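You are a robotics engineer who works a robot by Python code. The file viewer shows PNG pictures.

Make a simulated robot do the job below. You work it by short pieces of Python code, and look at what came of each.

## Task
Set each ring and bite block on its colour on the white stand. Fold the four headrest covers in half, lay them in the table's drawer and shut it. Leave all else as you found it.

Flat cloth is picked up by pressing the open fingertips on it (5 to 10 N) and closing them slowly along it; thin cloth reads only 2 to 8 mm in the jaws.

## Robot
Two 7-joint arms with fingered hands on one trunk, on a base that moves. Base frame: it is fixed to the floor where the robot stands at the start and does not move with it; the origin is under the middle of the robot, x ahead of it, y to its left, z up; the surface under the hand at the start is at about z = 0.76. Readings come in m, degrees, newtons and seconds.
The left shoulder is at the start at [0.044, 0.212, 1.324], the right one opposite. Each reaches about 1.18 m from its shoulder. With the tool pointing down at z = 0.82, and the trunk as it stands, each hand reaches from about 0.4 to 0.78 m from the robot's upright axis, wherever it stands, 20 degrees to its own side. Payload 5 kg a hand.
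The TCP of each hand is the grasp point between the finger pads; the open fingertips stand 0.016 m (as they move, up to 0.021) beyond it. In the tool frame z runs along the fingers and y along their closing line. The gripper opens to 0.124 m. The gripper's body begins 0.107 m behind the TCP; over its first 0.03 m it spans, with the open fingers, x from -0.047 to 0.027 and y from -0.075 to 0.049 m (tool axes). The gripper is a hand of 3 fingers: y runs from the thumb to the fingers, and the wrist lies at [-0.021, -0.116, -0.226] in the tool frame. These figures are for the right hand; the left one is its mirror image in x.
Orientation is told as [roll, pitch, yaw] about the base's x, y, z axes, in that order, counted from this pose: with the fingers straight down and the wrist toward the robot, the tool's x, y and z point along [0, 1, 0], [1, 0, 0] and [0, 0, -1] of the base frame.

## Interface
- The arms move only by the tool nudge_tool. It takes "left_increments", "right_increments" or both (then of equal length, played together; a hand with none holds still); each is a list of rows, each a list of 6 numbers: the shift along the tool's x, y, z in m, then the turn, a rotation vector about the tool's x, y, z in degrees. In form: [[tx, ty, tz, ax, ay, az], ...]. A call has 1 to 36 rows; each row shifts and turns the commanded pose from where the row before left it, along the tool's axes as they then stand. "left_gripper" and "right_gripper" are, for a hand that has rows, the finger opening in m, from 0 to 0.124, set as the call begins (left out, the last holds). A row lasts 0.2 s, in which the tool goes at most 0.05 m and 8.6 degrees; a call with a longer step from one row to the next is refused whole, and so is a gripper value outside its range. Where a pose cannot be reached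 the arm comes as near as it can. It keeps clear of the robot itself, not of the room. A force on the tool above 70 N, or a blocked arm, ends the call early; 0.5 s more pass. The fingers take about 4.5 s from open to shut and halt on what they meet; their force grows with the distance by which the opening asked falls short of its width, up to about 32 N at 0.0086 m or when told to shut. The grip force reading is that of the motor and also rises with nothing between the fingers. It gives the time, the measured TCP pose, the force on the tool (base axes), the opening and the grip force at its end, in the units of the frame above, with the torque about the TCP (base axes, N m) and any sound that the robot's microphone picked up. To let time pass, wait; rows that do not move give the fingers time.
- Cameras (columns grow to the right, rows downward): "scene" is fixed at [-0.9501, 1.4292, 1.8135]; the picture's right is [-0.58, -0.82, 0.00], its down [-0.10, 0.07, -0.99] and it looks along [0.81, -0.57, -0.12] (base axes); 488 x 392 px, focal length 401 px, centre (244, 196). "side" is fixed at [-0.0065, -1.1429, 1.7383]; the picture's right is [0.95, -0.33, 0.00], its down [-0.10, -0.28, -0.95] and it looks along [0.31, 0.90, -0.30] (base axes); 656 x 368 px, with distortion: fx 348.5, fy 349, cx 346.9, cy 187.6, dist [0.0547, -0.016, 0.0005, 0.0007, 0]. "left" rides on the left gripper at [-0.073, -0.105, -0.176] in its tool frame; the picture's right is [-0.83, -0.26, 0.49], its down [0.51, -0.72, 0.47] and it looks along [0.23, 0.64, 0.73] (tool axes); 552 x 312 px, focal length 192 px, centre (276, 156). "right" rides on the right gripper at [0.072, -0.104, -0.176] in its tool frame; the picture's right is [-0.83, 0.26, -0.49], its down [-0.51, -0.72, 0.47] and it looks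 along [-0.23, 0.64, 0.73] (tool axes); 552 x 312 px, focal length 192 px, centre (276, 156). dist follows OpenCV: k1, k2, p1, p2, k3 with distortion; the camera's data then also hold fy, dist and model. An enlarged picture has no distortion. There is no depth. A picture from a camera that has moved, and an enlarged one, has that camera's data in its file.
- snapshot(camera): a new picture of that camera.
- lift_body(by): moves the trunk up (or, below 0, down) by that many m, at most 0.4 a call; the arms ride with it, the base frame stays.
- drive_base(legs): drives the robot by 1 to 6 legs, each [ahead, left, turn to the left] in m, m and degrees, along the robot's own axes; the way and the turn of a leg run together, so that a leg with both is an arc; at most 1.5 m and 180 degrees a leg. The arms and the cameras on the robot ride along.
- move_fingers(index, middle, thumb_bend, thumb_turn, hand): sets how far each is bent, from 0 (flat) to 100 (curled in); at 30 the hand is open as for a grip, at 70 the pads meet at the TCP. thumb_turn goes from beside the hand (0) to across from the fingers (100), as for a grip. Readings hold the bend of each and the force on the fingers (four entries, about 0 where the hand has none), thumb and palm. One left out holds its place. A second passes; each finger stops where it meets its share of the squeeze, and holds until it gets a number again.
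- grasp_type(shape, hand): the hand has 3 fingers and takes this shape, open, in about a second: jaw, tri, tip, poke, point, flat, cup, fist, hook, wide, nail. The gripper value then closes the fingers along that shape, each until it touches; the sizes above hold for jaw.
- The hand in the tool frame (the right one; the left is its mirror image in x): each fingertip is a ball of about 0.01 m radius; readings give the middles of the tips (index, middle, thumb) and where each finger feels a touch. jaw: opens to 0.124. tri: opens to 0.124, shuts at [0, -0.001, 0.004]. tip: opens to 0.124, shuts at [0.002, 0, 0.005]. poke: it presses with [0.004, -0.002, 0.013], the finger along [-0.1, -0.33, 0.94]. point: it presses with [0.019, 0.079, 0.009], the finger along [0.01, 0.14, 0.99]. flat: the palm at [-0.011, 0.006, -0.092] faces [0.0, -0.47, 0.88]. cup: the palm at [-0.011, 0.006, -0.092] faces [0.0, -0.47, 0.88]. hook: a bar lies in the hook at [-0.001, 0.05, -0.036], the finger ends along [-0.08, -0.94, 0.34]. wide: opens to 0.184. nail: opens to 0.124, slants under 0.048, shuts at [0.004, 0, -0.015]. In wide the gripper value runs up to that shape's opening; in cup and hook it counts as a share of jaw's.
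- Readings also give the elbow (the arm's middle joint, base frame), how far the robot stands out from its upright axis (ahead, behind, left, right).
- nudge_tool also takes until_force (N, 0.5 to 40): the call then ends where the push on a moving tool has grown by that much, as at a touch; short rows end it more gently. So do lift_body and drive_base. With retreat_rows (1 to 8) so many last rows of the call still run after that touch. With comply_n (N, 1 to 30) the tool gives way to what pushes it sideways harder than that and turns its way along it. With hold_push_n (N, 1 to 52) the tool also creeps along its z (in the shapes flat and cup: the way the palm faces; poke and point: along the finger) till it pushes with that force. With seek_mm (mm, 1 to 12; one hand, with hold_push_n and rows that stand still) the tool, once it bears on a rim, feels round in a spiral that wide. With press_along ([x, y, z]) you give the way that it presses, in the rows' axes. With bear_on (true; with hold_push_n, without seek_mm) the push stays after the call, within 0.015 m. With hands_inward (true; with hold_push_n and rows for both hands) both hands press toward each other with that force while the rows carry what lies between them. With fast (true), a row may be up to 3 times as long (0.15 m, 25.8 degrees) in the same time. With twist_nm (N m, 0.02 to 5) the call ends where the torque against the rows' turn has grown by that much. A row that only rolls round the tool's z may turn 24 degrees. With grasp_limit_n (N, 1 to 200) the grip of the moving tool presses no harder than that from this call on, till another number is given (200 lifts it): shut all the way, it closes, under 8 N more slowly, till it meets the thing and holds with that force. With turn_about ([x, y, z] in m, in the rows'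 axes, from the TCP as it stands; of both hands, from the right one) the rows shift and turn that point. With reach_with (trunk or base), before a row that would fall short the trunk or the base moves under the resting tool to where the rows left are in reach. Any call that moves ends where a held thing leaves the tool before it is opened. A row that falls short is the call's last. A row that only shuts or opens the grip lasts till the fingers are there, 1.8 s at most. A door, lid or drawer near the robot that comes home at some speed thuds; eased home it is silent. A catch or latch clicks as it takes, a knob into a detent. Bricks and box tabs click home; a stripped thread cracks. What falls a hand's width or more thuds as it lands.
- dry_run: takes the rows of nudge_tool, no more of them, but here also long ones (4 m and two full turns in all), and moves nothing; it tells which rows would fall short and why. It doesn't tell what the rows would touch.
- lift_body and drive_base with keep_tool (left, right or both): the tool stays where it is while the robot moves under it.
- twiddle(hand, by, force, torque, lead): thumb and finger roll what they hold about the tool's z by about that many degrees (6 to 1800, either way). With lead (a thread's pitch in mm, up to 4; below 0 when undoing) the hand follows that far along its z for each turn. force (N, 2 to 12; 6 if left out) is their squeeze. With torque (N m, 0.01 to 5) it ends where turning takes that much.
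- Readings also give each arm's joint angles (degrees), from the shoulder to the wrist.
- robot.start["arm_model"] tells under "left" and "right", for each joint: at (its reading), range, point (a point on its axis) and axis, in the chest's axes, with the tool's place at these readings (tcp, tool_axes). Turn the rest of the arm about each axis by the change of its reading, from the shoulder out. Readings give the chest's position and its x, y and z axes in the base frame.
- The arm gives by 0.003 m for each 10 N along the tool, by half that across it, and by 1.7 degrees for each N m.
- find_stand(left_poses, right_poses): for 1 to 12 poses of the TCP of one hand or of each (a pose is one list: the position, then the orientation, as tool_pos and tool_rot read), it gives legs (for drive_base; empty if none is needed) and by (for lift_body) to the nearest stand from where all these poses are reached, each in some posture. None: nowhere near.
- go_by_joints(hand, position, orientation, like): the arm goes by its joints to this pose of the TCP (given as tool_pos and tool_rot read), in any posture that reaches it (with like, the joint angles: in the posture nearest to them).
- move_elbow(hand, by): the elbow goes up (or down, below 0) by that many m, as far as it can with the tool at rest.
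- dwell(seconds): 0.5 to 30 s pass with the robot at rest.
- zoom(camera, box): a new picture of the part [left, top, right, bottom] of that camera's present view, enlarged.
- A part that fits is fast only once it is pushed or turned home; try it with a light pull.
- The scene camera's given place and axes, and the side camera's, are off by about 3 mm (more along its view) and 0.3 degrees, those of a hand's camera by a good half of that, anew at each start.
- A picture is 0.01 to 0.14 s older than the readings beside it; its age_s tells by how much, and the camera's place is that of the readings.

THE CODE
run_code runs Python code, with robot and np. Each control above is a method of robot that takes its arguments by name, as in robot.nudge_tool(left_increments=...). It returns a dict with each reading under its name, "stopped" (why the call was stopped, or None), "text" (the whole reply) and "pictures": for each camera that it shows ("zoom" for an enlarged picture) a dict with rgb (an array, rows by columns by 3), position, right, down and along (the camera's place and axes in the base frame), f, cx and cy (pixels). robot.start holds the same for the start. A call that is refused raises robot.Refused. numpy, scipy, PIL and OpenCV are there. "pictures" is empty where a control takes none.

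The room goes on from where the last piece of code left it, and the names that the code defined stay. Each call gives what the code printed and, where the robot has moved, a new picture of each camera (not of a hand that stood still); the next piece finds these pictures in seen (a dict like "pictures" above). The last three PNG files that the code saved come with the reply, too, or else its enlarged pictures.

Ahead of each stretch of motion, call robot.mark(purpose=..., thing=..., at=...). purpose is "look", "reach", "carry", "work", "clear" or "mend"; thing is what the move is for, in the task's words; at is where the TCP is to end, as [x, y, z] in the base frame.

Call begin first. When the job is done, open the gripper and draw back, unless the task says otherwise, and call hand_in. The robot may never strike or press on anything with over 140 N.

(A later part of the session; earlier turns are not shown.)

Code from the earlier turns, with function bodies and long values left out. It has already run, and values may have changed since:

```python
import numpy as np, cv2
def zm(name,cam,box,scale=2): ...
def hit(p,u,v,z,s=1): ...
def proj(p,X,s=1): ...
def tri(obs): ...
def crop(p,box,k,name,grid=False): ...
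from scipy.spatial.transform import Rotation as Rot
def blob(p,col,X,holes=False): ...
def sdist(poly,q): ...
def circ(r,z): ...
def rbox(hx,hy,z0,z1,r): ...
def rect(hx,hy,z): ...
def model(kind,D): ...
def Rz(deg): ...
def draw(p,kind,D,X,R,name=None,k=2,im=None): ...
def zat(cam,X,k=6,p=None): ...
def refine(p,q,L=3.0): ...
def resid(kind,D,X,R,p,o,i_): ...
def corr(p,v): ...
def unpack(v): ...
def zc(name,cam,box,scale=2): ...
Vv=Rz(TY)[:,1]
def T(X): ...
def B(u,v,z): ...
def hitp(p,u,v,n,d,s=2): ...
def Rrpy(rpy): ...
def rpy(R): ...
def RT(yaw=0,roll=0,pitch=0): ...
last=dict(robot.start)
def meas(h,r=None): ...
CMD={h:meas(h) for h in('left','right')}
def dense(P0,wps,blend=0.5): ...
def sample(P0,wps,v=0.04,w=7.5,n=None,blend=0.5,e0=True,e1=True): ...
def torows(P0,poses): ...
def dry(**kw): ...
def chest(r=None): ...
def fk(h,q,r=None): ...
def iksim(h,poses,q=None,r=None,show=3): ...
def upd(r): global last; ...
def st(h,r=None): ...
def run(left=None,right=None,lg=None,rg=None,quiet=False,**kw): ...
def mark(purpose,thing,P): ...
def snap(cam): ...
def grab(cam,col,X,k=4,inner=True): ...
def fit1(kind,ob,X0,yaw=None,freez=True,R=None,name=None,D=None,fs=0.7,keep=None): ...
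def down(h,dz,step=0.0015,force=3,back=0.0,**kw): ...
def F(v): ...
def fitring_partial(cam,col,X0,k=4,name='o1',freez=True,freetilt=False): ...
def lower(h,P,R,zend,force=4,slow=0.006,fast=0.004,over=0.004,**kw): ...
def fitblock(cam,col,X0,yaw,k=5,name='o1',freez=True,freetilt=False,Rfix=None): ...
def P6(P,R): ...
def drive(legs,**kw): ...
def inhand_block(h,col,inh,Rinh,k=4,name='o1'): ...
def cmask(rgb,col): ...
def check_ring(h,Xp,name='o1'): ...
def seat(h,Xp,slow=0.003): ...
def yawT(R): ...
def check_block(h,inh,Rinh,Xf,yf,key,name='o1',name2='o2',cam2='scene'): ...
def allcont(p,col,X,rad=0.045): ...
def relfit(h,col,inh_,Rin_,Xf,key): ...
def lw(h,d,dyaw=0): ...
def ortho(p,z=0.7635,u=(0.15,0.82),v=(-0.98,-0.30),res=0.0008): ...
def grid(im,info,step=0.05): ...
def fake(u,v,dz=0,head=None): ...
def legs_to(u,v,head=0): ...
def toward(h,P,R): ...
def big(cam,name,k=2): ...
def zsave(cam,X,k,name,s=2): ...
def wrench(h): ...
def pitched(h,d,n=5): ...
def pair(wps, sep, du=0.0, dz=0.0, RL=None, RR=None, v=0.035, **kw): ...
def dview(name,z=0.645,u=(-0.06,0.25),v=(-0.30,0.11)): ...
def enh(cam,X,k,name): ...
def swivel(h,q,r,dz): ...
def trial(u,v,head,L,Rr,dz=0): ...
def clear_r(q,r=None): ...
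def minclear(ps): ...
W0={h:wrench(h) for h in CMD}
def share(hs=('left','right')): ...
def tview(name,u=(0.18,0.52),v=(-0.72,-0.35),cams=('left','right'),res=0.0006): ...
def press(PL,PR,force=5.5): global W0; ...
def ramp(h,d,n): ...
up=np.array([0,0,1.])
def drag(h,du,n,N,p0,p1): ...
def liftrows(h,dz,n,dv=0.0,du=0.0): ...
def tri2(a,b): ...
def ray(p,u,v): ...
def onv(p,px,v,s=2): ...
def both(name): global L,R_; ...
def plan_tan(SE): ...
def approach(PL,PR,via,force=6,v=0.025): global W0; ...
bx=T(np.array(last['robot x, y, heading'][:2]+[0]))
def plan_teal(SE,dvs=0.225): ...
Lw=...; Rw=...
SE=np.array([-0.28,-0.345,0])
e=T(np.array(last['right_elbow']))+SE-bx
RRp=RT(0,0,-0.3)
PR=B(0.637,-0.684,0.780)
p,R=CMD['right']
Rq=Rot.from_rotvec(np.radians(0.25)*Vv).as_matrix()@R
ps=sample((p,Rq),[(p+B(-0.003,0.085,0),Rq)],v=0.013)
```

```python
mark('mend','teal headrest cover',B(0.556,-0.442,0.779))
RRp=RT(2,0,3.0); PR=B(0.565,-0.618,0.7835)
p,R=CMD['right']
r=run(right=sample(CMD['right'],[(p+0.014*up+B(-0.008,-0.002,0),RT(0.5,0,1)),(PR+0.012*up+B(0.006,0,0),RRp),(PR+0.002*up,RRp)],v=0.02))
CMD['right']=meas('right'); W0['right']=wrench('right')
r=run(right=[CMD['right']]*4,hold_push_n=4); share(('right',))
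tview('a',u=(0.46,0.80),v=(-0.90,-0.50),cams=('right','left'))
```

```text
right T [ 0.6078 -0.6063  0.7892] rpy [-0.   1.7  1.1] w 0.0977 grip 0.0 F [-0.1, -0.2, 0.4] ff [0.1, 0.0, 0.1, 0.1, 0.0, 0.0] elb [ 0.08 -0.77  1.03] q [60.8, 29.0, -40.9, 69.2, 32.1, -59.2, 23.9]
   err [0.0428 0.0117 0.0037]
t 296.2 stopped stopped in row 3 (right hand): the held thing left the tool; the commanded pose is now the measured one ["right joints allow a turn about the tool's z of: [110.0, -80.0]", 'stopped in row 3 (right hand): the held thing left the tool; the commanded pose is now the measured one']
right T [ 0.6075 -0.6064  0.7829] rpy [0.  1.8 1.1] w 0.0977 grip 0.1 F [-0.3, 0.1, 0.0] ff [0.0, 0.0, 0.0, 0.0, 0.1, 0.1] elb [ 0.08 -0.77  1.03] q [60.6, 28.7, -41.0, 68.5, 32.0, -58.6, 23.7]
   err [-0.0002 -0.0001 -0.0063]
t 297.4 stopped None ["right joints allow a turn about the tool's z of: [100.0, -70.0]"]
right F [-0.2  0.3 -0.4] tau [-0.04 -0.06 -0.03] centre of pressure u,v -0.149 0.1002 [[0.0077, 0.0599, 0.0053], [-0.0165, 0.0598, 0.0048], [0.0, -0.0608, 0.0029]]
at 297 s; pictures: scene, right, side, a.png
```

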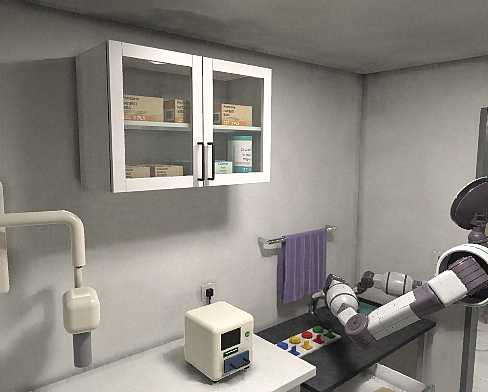

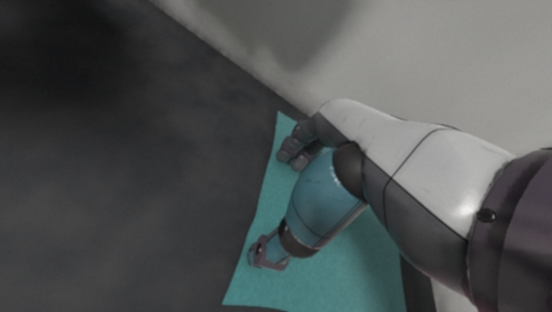

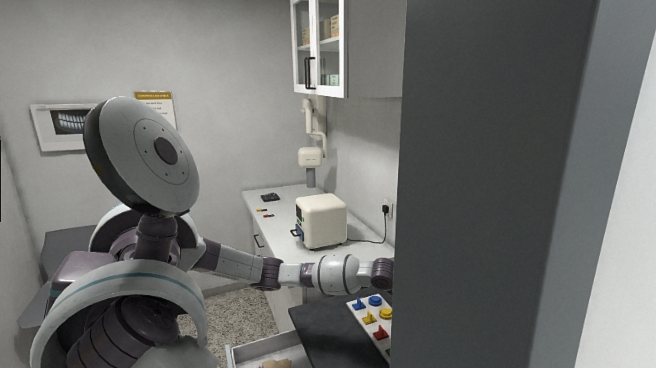

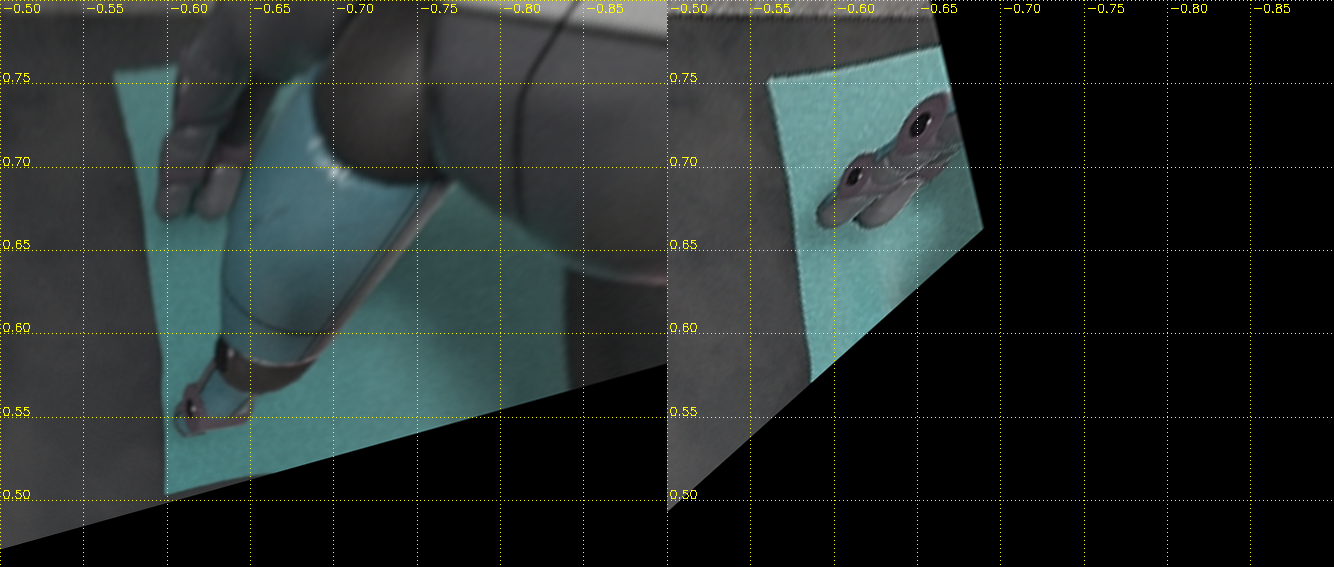

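```python
PR=B(0.563,-0.618,0.7825)
r=run(right=sample(CMD['right'],[(PR+0.006*up+B(0.008,0.002,0),RRp),(PR,RRp)],v=0.018))
W0['right']=wrench('right')
r=run(right=[CMD['right']]*4,hold_push_n=4); s=share(('right',))
if wrench('right')[0][2]>2.5:
    mark('carry','teal headrest cover',B(0.556,-0.442,0.779))
    p,R=CMD['right']
    ps=sample((p,R),[(p+B(-0.004,0.09,0)+0.06*np.radians(2)*Vv,Rz(-2)@R)],v=0.013)
    r=run(right=ps,hold_push_n=4); share(('right',))
tview('a',u=(0.46,0.80),v=(-0.82,-0.42),cams=('right','left'))
```

```text
right T [ 0.5624 -0.6181  0.7826] rpy [-0.1  2.7  1.9] w 0.0977 grip 0.1 F [-0.2, -0.1, 0.1] ff [0.0, 0.0, 0.0, 0.0, 0.1, 0.0] elb [ 0.04 -0.8   1.02] q [56.2, 33.0, -39.9, 77.2, 32.5, -61.3, 25.3]
   err [-0.0006 -0.0001  0.0001]
t 298.8 stopped None ["right joints allow a turn about the tool's z of: [130.0, -90.0]"]
right T [ 0.5631 -0.6182  0.7782] rpy [-0.2  2.5  1.9] w 0.0973 grip 0.1 F [-0.2, -0.5, 4.4] ff [0.0, 0.0, 0.0, 0.0, 0.0, 0.0] elb [ 0.04 -0.8   1.01] q [56.0, 32.8, -40.0, 76.6, 32.3, -60.6, 25.2]
   err [ 0.0001 -0.0002 -0.0043]
t 299.9 stopped None ["right joints allow a turn about the tool's z of: [130.0, -90.0]"]
right F [-0.  -0.4  4.3] tau [-0.02 -0.17  0.02] centre of pressure u,v 0.0395 -0.0022 [[0.0077, 0.0599, 0.0053], [-0.0161, 0.059, 0.0053], [0.0, -0.0608, 0.0029]]
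right T [ 0.5595 -0.5282  0.7779] rpy [-0.3  2.2 -0.2] w 0.098 grip 0.1 F [0.7, -2.4, 3.6] ff [0.0, 0.2, 0.0, 0.0, 0.0, 0.0] elb [ 0.06 -0.75  0.99] q [56.0, 26.4, -41.5, 78.8, 23.7, -65.3, 33.4]
   err [ 0.0004 -0.0021 -0.0003]
t 302.2 stopped None ["right joints allow a turn about the tool's z of: [120.0, -100.0]"]
right F [ 0.7 -2.4  3.5] tau [-0.15 -0.22 -0.17] centre of pressure u,v 0.0591 -0.0328 [[0.0077, 0.0599, 0.0053], [-0.0149, 0.059, 0.006], [0.0, -0.0608, 0.0029]]
at 302 s; pictures: scene, right, side, a.png
```

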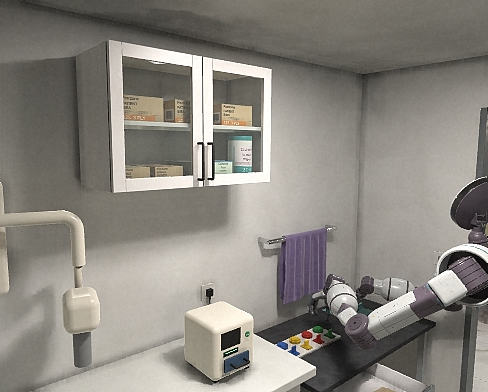

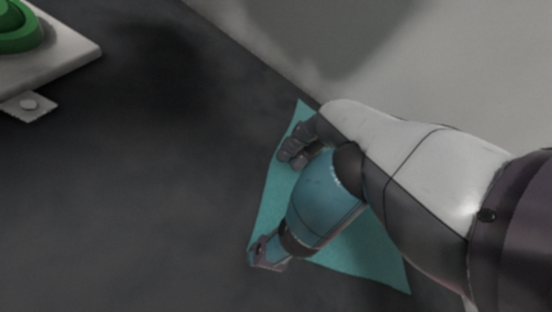

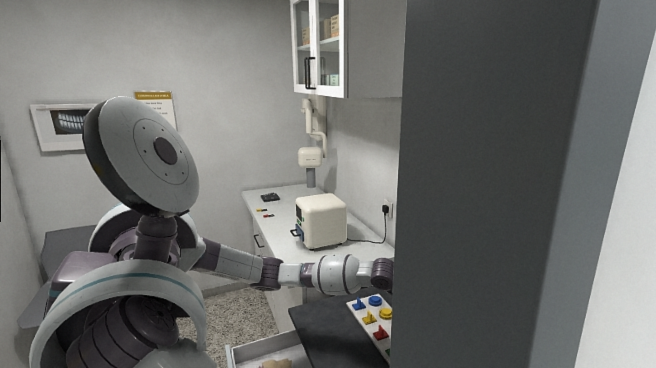

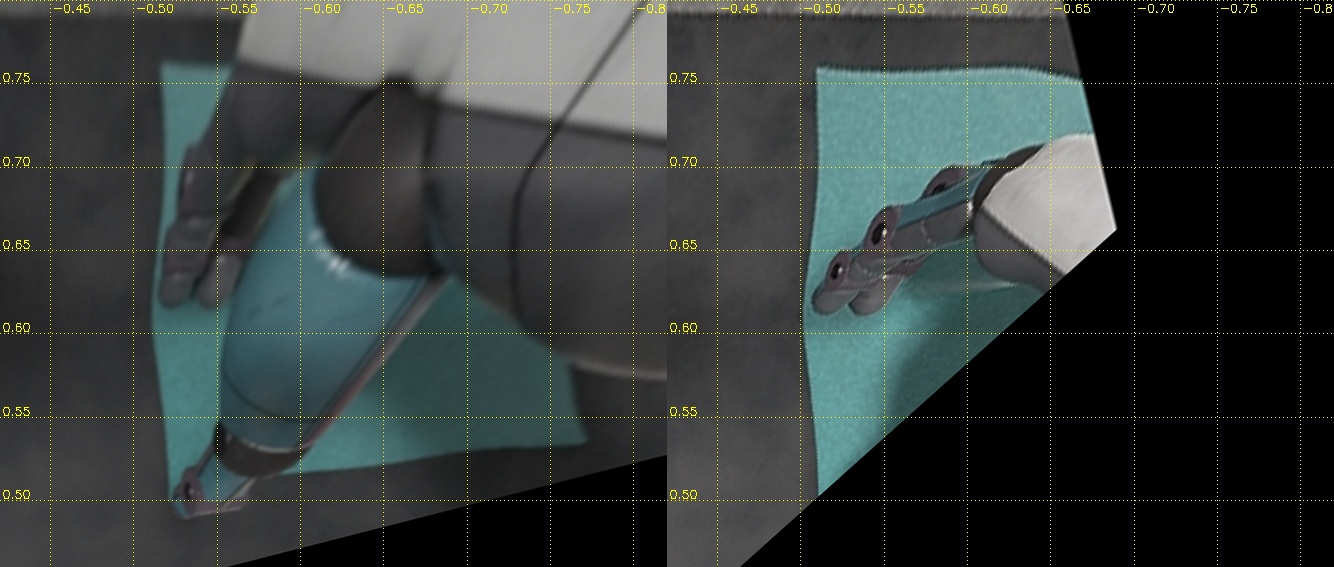

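```python
p,R=CMD['right']
ps=sample((p,R),[(p+B(0.0,0.08,0),R)],v=0.012)
r=run(right=ps,hold_push_n=4); share(('right',))
tview('a',u=(0.46,0.80),v=(-0.75,-0.38),cams=('right','left')); both('b')
```

```text
right T [ 0.5588 -0.4484  0.778 ] rpy [-0.3  2.2 -0.2] w 0.098 grip 0.0 F [0.0, -3.4, 4.4] ff [0.0, 0.2, 0.0, 0.0, 0.1, 0.0] elb [ 0.07 -0.7   0.98] q [56.9, 20.1, -43.3, 77.8, 18.5, -68.2, 37.2]
   err [-0.0008 -0.0002  0.0001]
t 304.4 stopped None ["right joints allow a turn about the tool's z of: [90.0, -110.0]"]
right F [-0.1 -3.3  4.3] tau [-0.07 -0.29 -0.16] centre of pressure u,v 0.0667 -0.0038 [[0.0077, 0.0599, 0.0053], [-0.0149, 0.059, 0.006], [0.0, -0.0608, 0.0029]]
at 304 s; pictures: scene, right, side, a.png, b.png
```

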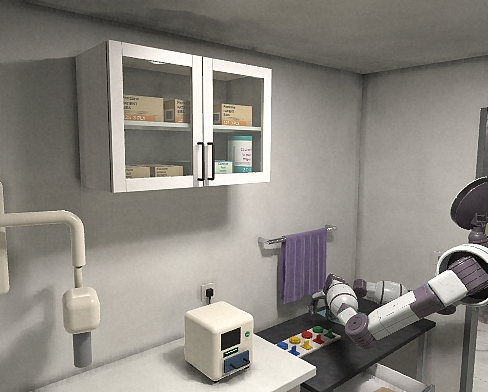

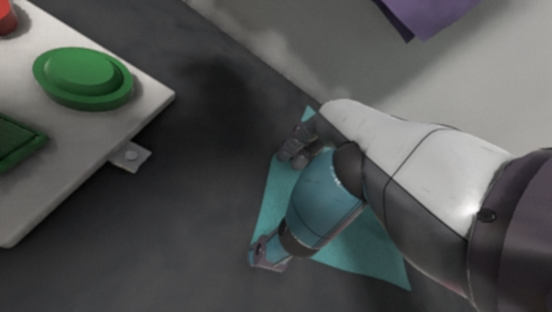

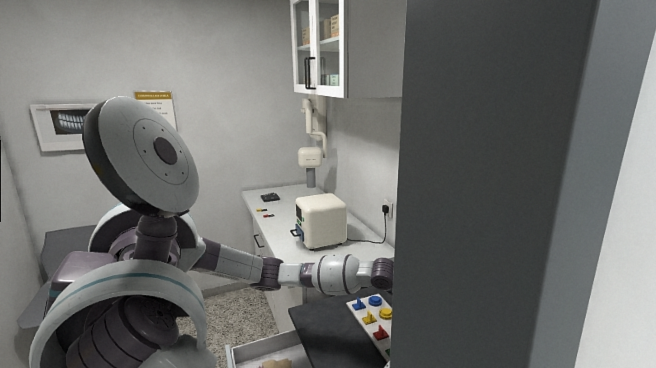

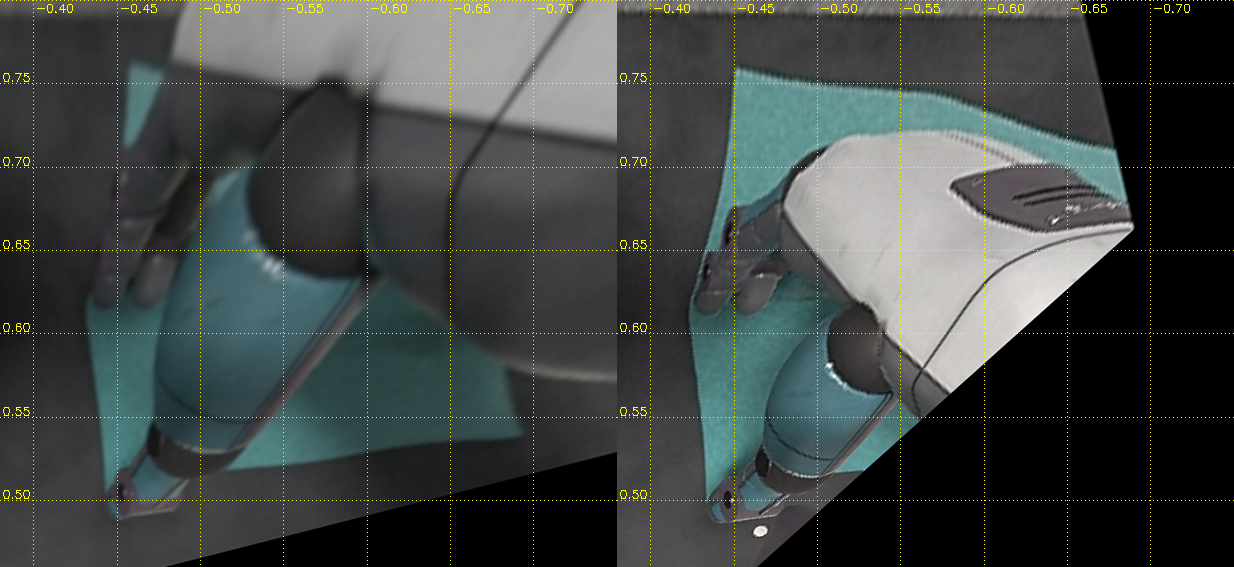

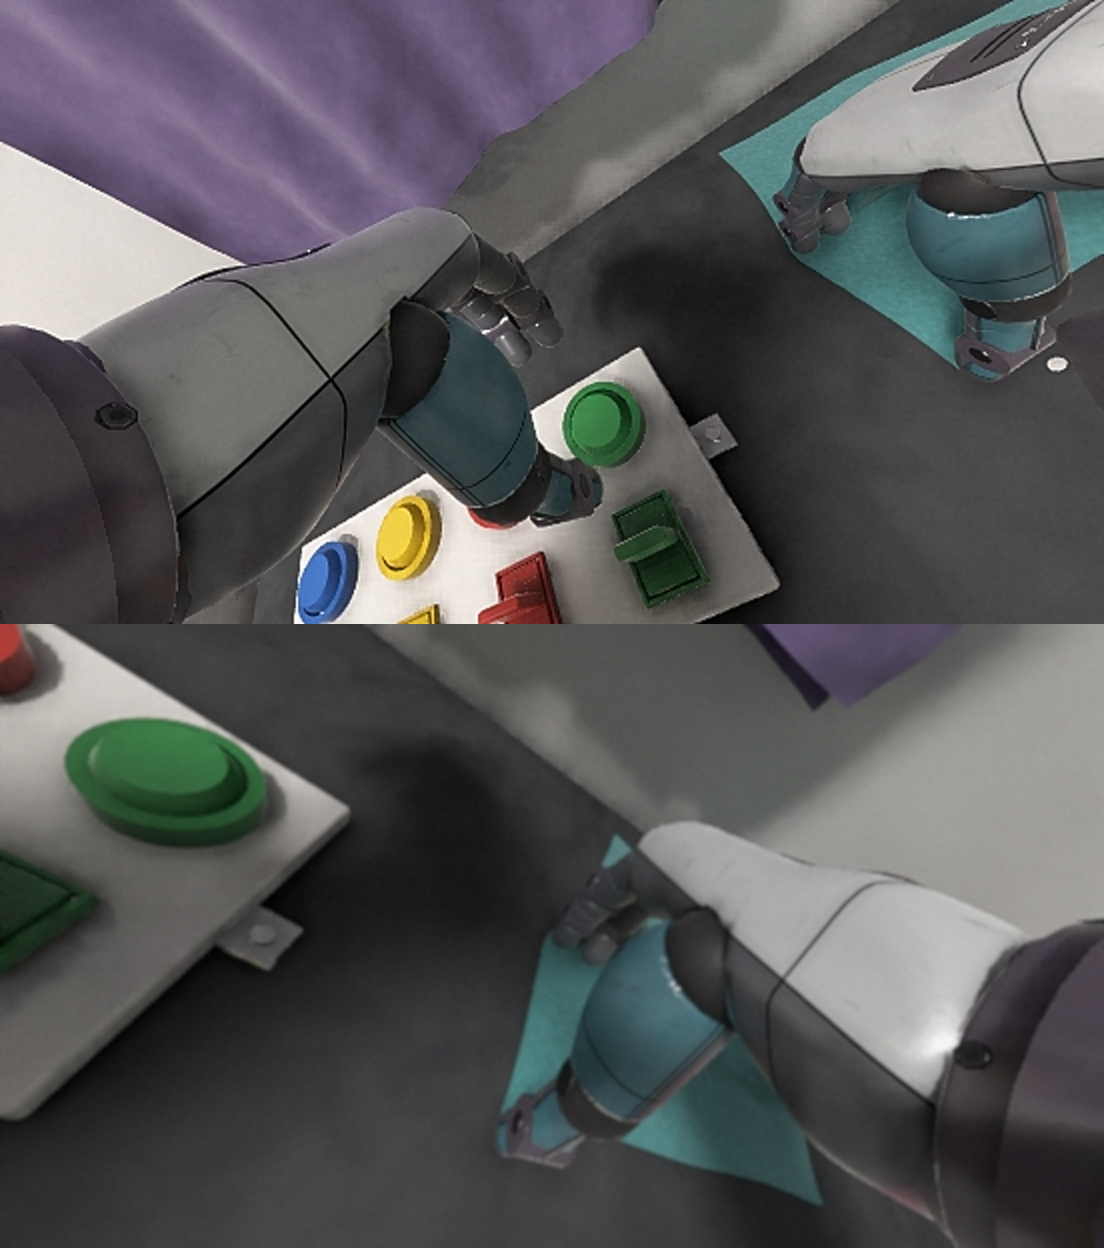

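```python
mark('reach','teal headrest cover',B(0.63,-0.46,0.776))
p,R=CMD['right']
r1=sample(CMD['right'],[(p+0.05*up+B(0.003,-0.01,0),RT(0,0,1)),(B(0.595,-0.648,0.838),RT(0))],v=0.035)
l1=sample(CMD['left'],[(B(0.565,-0.27,0.868),RT(-3)),(B(0.60,-0.452,0.838),RT(-3.5))],n=len(r1))
l1=[l1[0]]*0+l1
print([round(float(T(a[0]-b[0])[1]),3) for a,b in zip(l1,r1)]); minclear(r1)
print(dry(left=l1,right=r1)['text'].split('\n')[0])
```

```text
[0.199, 0.183, 0.182, 0.184, 0.187, 0.19, 0.193, 0.195, 0.196]
wall clearance 0.069 elbow [ 0.06 -0.8   1.03]
every row is in reach
at 304 s; pictures: scene, side
```

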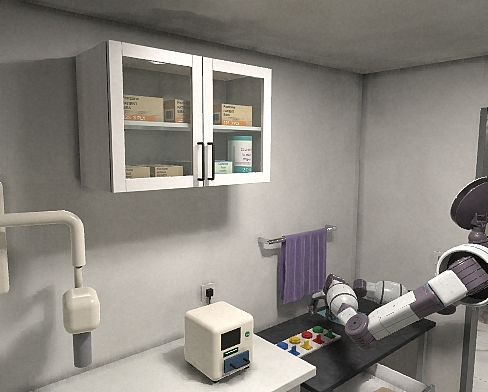

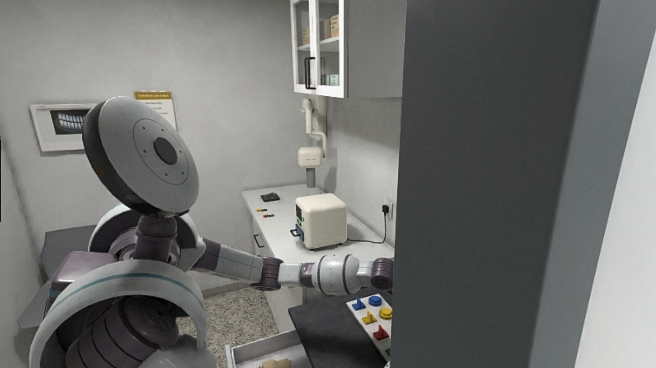

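```python
l1=[CMD['left']]+sample(CMD['left'],[(B(0.565,-0.27,0.868),RT(-3)),(B(0.60,-0.452,0.838),RT(-3.5))],n=len(r1))
r=run(left=l1,right=r1,rg=0.07)
tview('a',u=(0.46,0.80),v=(-0.75,-0.38)); both('b'); zsave('scene',B(0.62,-0.55,0.79),5,'c');
```

```text
left T [ 0.6002 -0.4523  0.838 ] rpy [-0.2  0.2 -3.2] w 0.0707 grip 0.0 F [0.1, 0.0, 0.6] ff [0.1, 0.1, 0.1, 0.1, 0.1, 0.0] elb [ 0.15 -0.13  1.04] q [69.6, 3.6, -54.1, 63.4, 16.5, -68.5, 44.6]
   err [ 0.0002 -0.0003  0.    ]
right T [ 0.5958 -0.6457  0.835 ] rpy [0.1 0.7 0.1] w 0.0695 grip 0.1 F [-0.5, 0.3, 0.3] ff [0.0, 0.0, 0.0, 0.0, 0.0, 0.0] elb [ 0.06 -0.8   1.03] q [59.0, 32.6, -35.8, 75.4, 32.9, -63.2, 22.5]
   err [ 0.0008  0.0023 -0.003 ]
t 306.9 stopped None ["left joints allow a turn about the tool's z of: [80.0, -70.0]", "right joints allow a turn about the tool's z of: [50.0, -90.0]"]
at 307 s; pictures: scene, right, left, side, a.png, b.png, c.png
```

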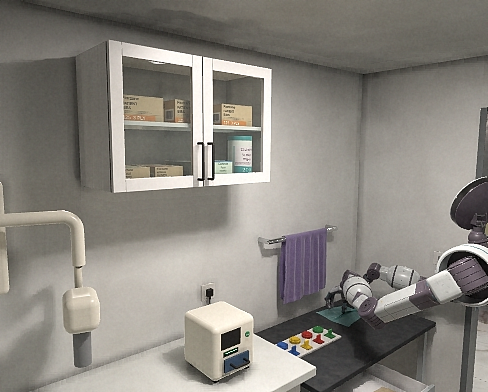

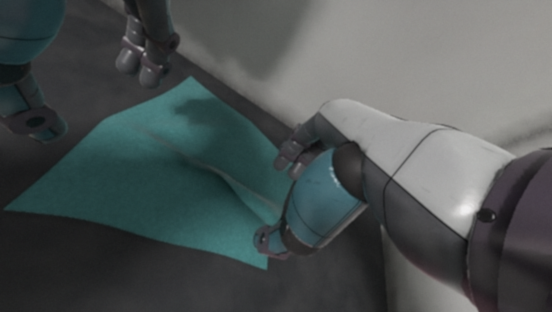

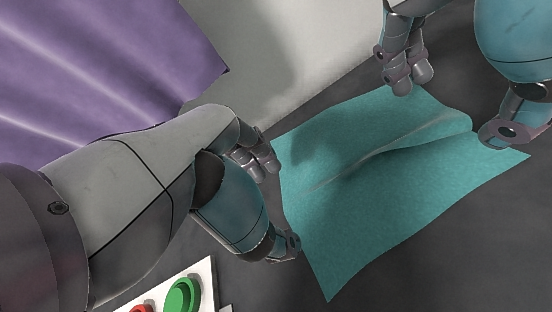

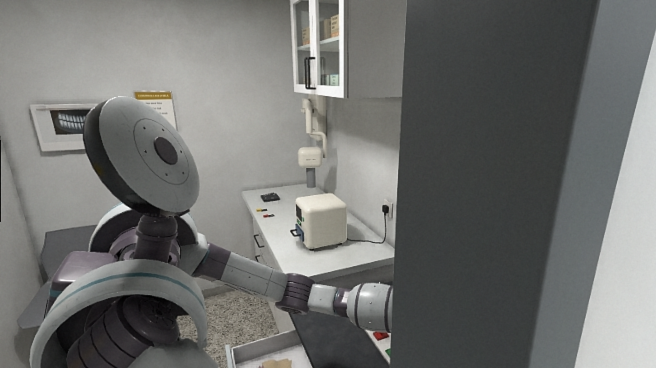

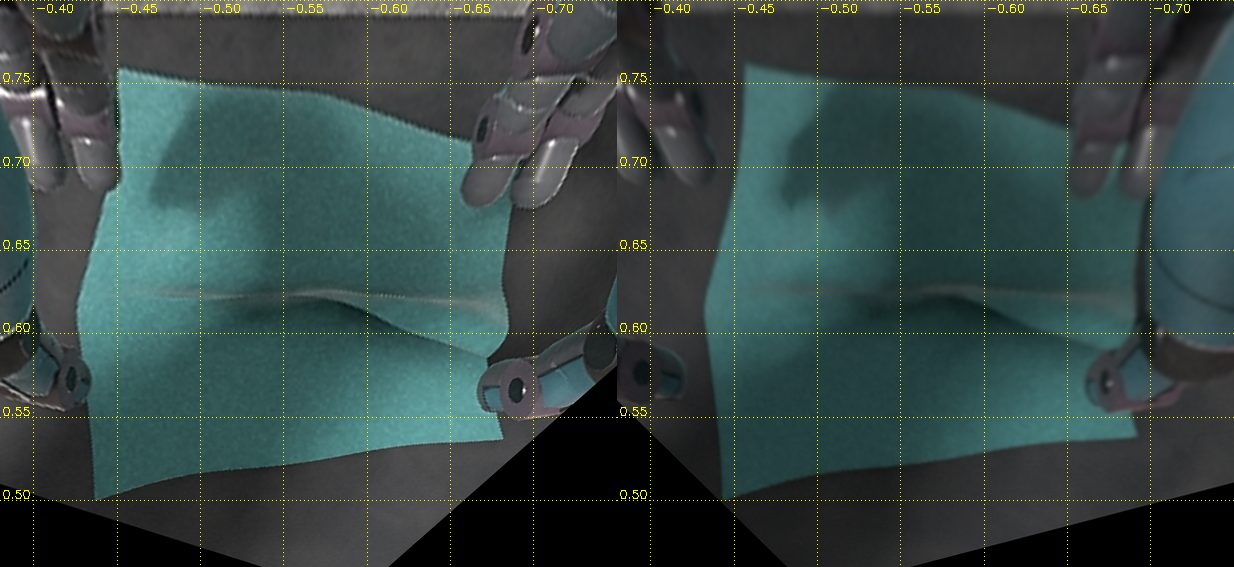

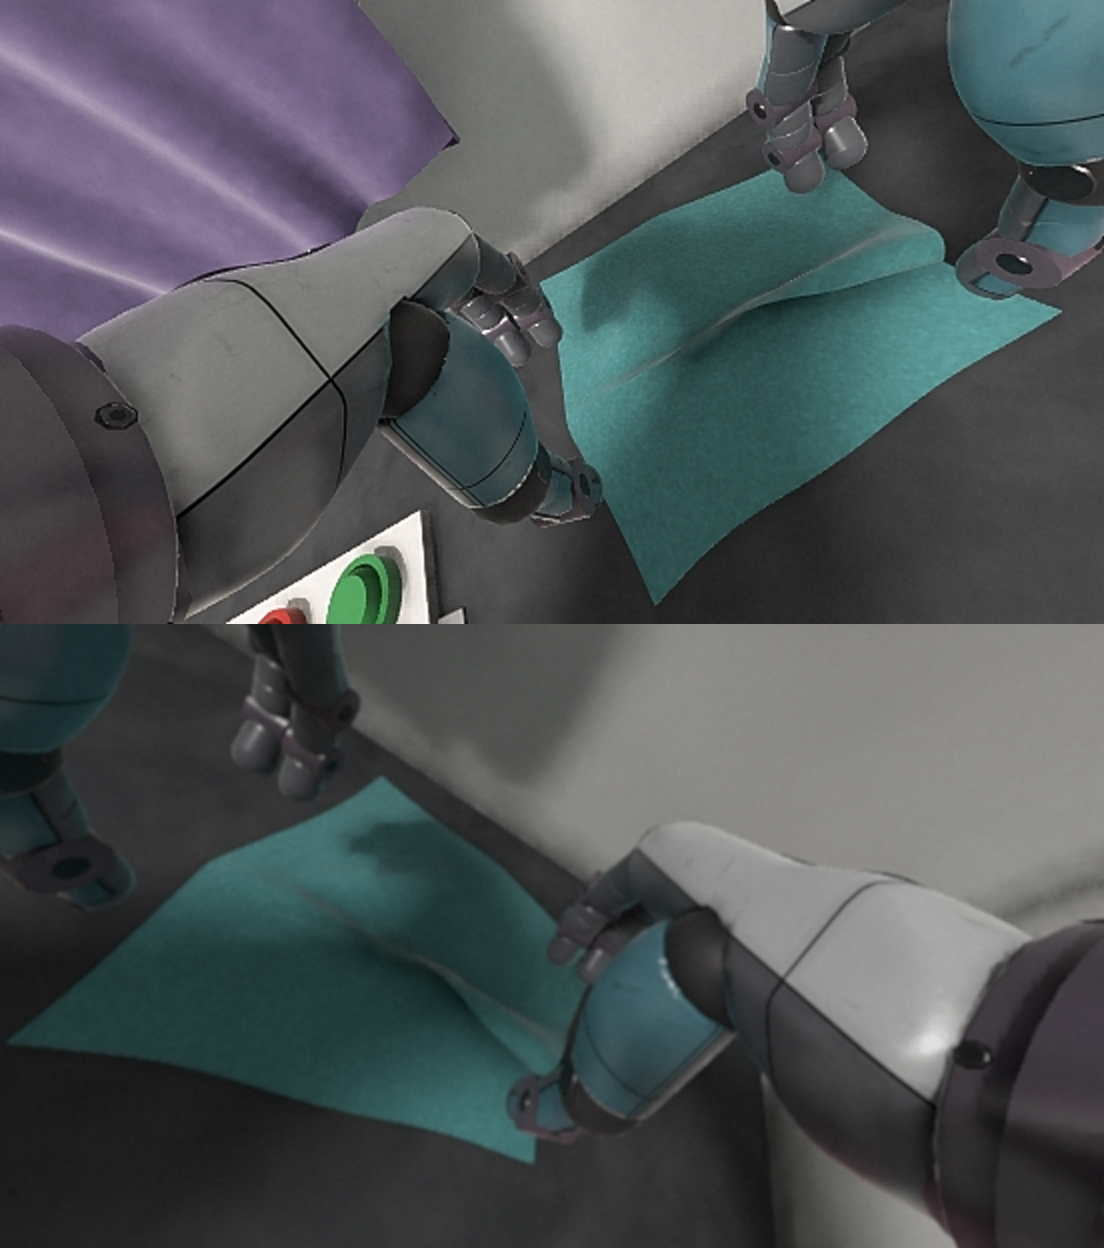

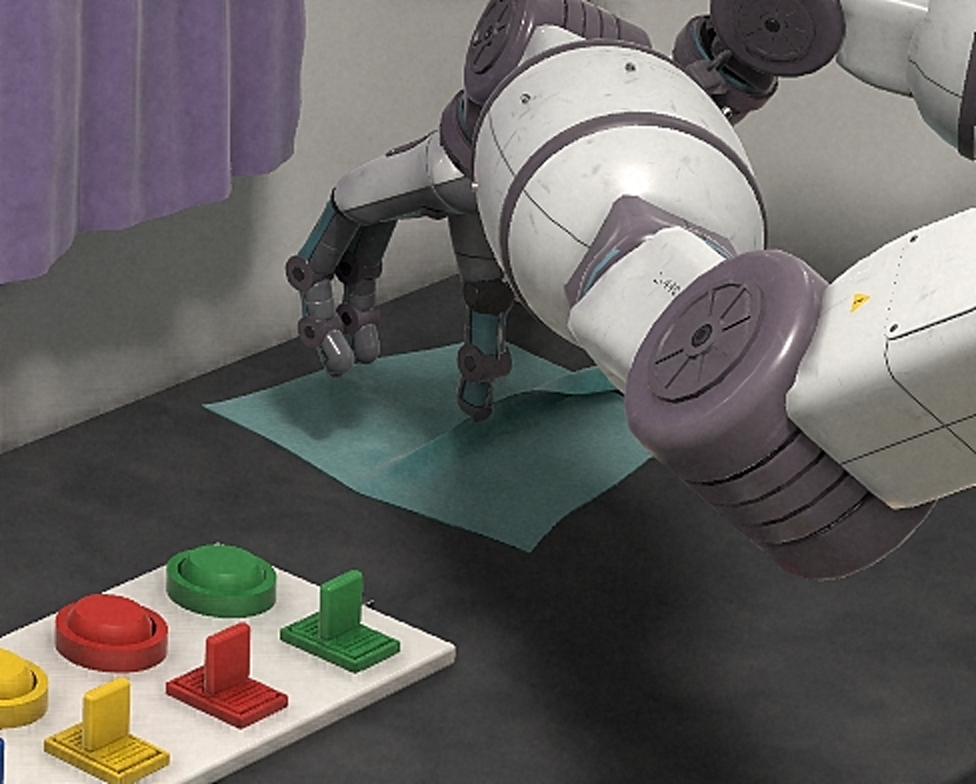

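```python
for h in CMD: CMD[h]=meas(h)
RLp,RRp=RT(-4.5,0,0.1),RT(0,0,2.0)
PL,PR=B(0.634,-0.468,0.7795),B(0.617,-0.660,0.7815)
l=sample(CMD['left'],[(PL+B(-0.012,0,0.025),RLp),(PL+0.008*up,RLp),(PL,RLp)],v=0.022); r_=sample(CMD['right'],[(PR+B(0,0,0.035),RRp),(PR+0.008*up,RRp),(PR,RRp)],n=len(l))
r=run(left=l,right=r_)
W0={h:wrench(h) for h in CMD}
r=run(left=[CMD['left']]*4,right=[CMD['right']]*4,hold_push_n=4.5); share()
zsave('left',B(0.62,-0.65,0.775),2.5,'a'); zsave('right',B(0.63,-0.47,0.775),2.5,'b');
```

```text
left T [ 0.6345 -0.4676  0.7793] rpy [ 0.2  0.  -4.5] w 0.0707 grip 0.0 F [0.0, 0.7, 0.2] ff [0.0, 0.0, 0.1, 0.0, 0.0, 0.0] elb [ 0.17 -0.18  1.07] q [73.5, -1.5, -59.9, 46.0, 20.2, -56.2, 44.0]
   err [ 0.0005  0.0004 -0.0002]
right T [ 0.6175 -0.6594  0.7818] rpy [0.3 1.9 0.2] w 0.0695 grip 0.0 F [-0.3, -0.1, 0.1] ff [0.0, 0.1, 0.0, 0.0, 0.0, 0.1] elb [ 0.08 -0.77  1.03] q [60.4, 29.4, -36.4, 64.6, 34.0, -57.2, 17.7]
   err [0.0005 0.0006 0.0003]
t 308.6 stopped None ["left joints allow a turn about the tool's z of: [50.0, -40.0]", "right joints allow a turn about the tool's z of: [50.0, -60.0]"]
left T [ 0.6339 -0.4676  0.774 ] rpy [ 0.2 -0.2 -4.5] w 0.0707 grip 0.0 F [0.6, 0.8, 2.9] ff [0.0, 0.0, 0.1, 0.0, 0.0, 0.1] elb [ 0.17 -0.18  1.07] q [73.3, -1.9, -59.9, 45.1, 19.8, -55.3, 44.0]
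   err [-0.0001  0.0004 -0.0055]
right T [ 0.6171 -0.6596  0.7771] rpy [0.2 1.6 0.2] w 0.0699 grip 0.1 F [0.7, 0.5, 3.4] ff [0.2, 0.0, 0.0, 0.0, 0.0, 0.1] elb [ 0.07 -0.77  1.03] q [60.1, 29.2, -36.4, 64.1, 33.8, -56.4, 17.6]
   err [ 0.0001  0.0004 -0.0044]
t 309.7 stopped None ["left joints allow a turn about the tool's z of: [50.0, -40.0]", "right joints allow a turn about the tool's z of: [50.0, -60.0]"]
left F [0.6 0.  2.7] tau [ 0.07 -0.11  0.03] centre of pressure u,v 0.0362 0.0259 [[-0.009, 0.0463, 0.0056], [0.016, 0.0448, 0.0045], [0.0004, -0.0461, 0.0047]]
right F [1.1 0.5 3.3] tau [-0.1  -0.21  0.  ] centre of pressure u,v 0.0594 -0.0325 [[0.0078, 0.0445, 0.0052], [-0.0157, 0.0454, 0.0042], [-0.0008, -0.0461, 0.0031]]
at 310 s; pictures: scene, right, left, side, a.png, b.png
```

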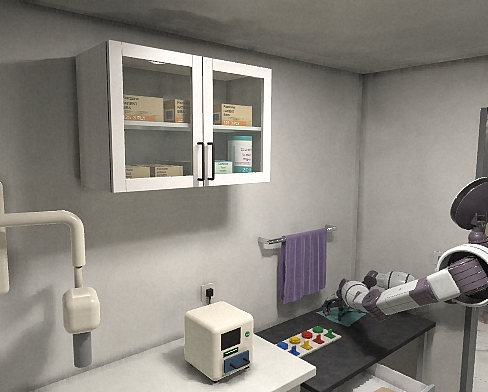

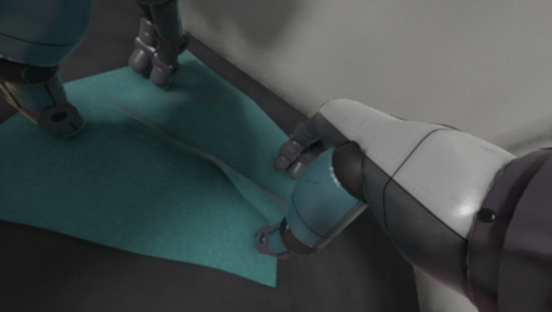

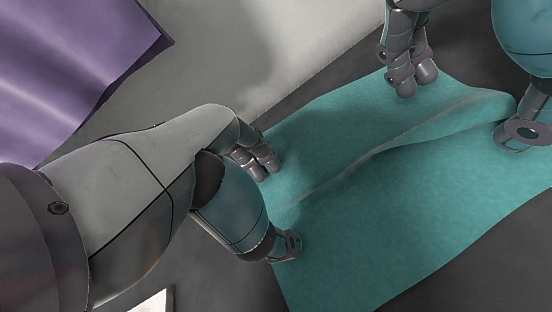

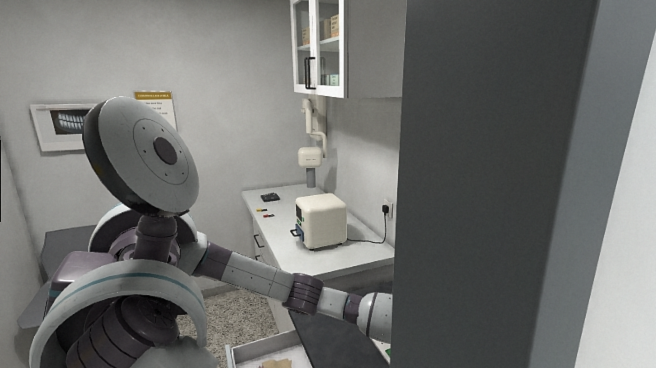

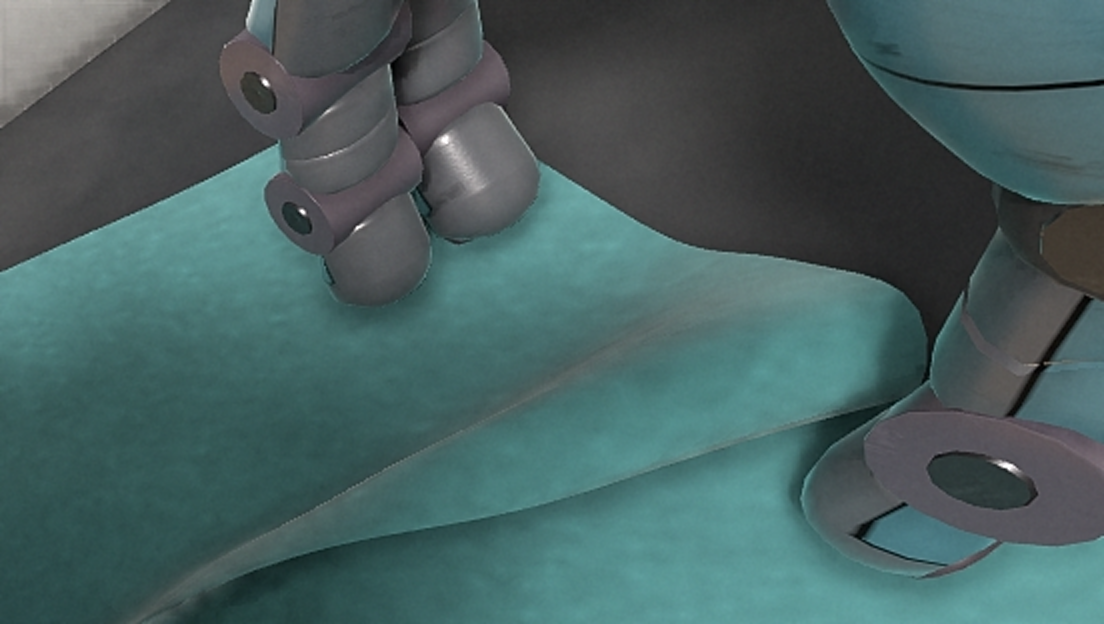

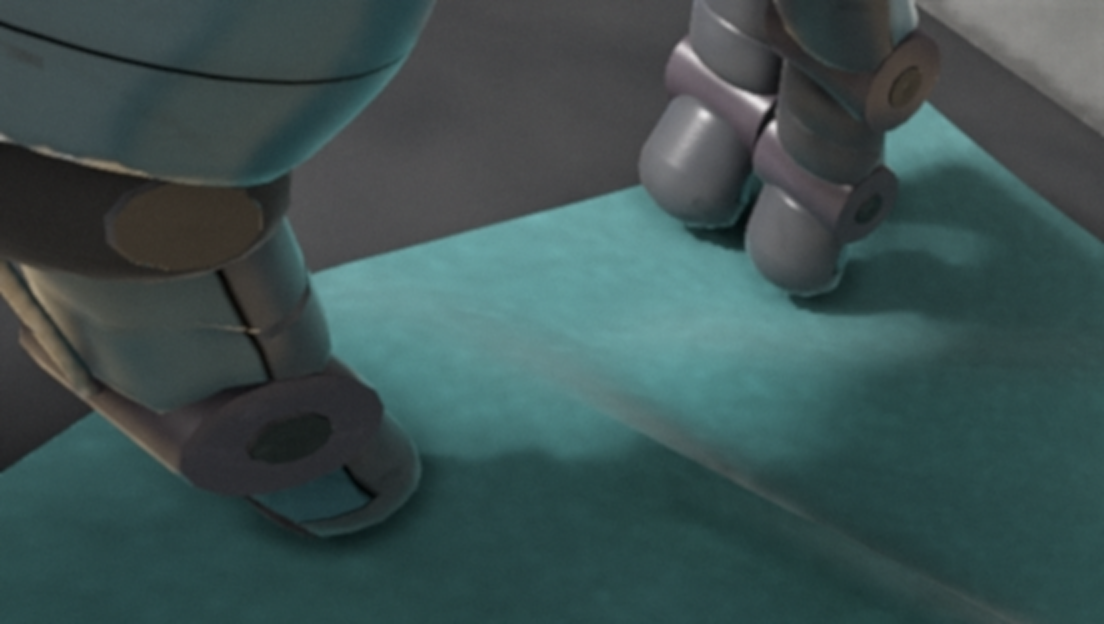

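```python
mark('work','teal headrest cover',B(0.65,-0.66,0.777))
p,R=CMD['right']; ps=sample((p,R),[(p+B(0.033,0.001,0),R)],n=7)
r=run(left=pitched('left',-0.3,7),right=ps,hold_push_n=4.5); share()
tview('c',u=(0.46,0.80),v=(-0.75,-0.38)); zsave('left',B(0.64,-0.65,0.775),2.5,'a'); zsave('scene',B(0.63,-0.58,0.78),8,'b');
```

```text
left T [ 0.6339 -0.4674  0.7738] rpy [ 0.3 -0.6 -4.8] w 0.0726 grip 0.1 F [0.0, 1.4, 5.8] ff [0.0, 0.0, 0.0, 0.0, 0.0, 0.0] elb [ 0.17 -0.18  1.07] q [73.1, -1.8, -60.0, 45.2, 19.4, -55.0, 44.1]
   err [ 0.      0.0002 -0.0002]
right T [ 0.6487 -0.6588  0.7773] rpy [0.1 1.5 0. ] w 0.0692 grip 0.1 F [-4.3, -1.2, 6.1] ff [0.0, 0.0, 0.0, 0.1, 0.0, 0.1] elb [ 0.1  -0.75  1.04] q [64.2, 25.9, -36.7, 55.7, 34.2, -54.1, 14.3]
   err [-0.0014 -0.0002  0.0002]
t 311.6 stopped None ["left joints allow a turn about the tool's z of: [50.0, -40.0]", "right joints allow a turn about the tool's z of: [60.0, -50.0]"]
left F [0.1 0.7 5.6] tau [ 0.12 -0.11  0.07] centre of pressure u,v 0.0197 0.0196 [[-0.009, 0.0463, 0.0056], [0.0155, 0.047, 0.0059], [0.0004, -0.0473, 0.0045]]
right F [-4.1 -0.7  6. ] tau [-0.1  -0.21 -0.11] centre of pressure u,v 0.0455 -0.0148 [[0.0088, 0.0437, 0.0047], [-0.0158, 0.0451, 0.0051], [-0.0008, -0.0461, 0.0031]]
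at 312 s; pictures: scene, right, side, c.png, a.png, b.png
```

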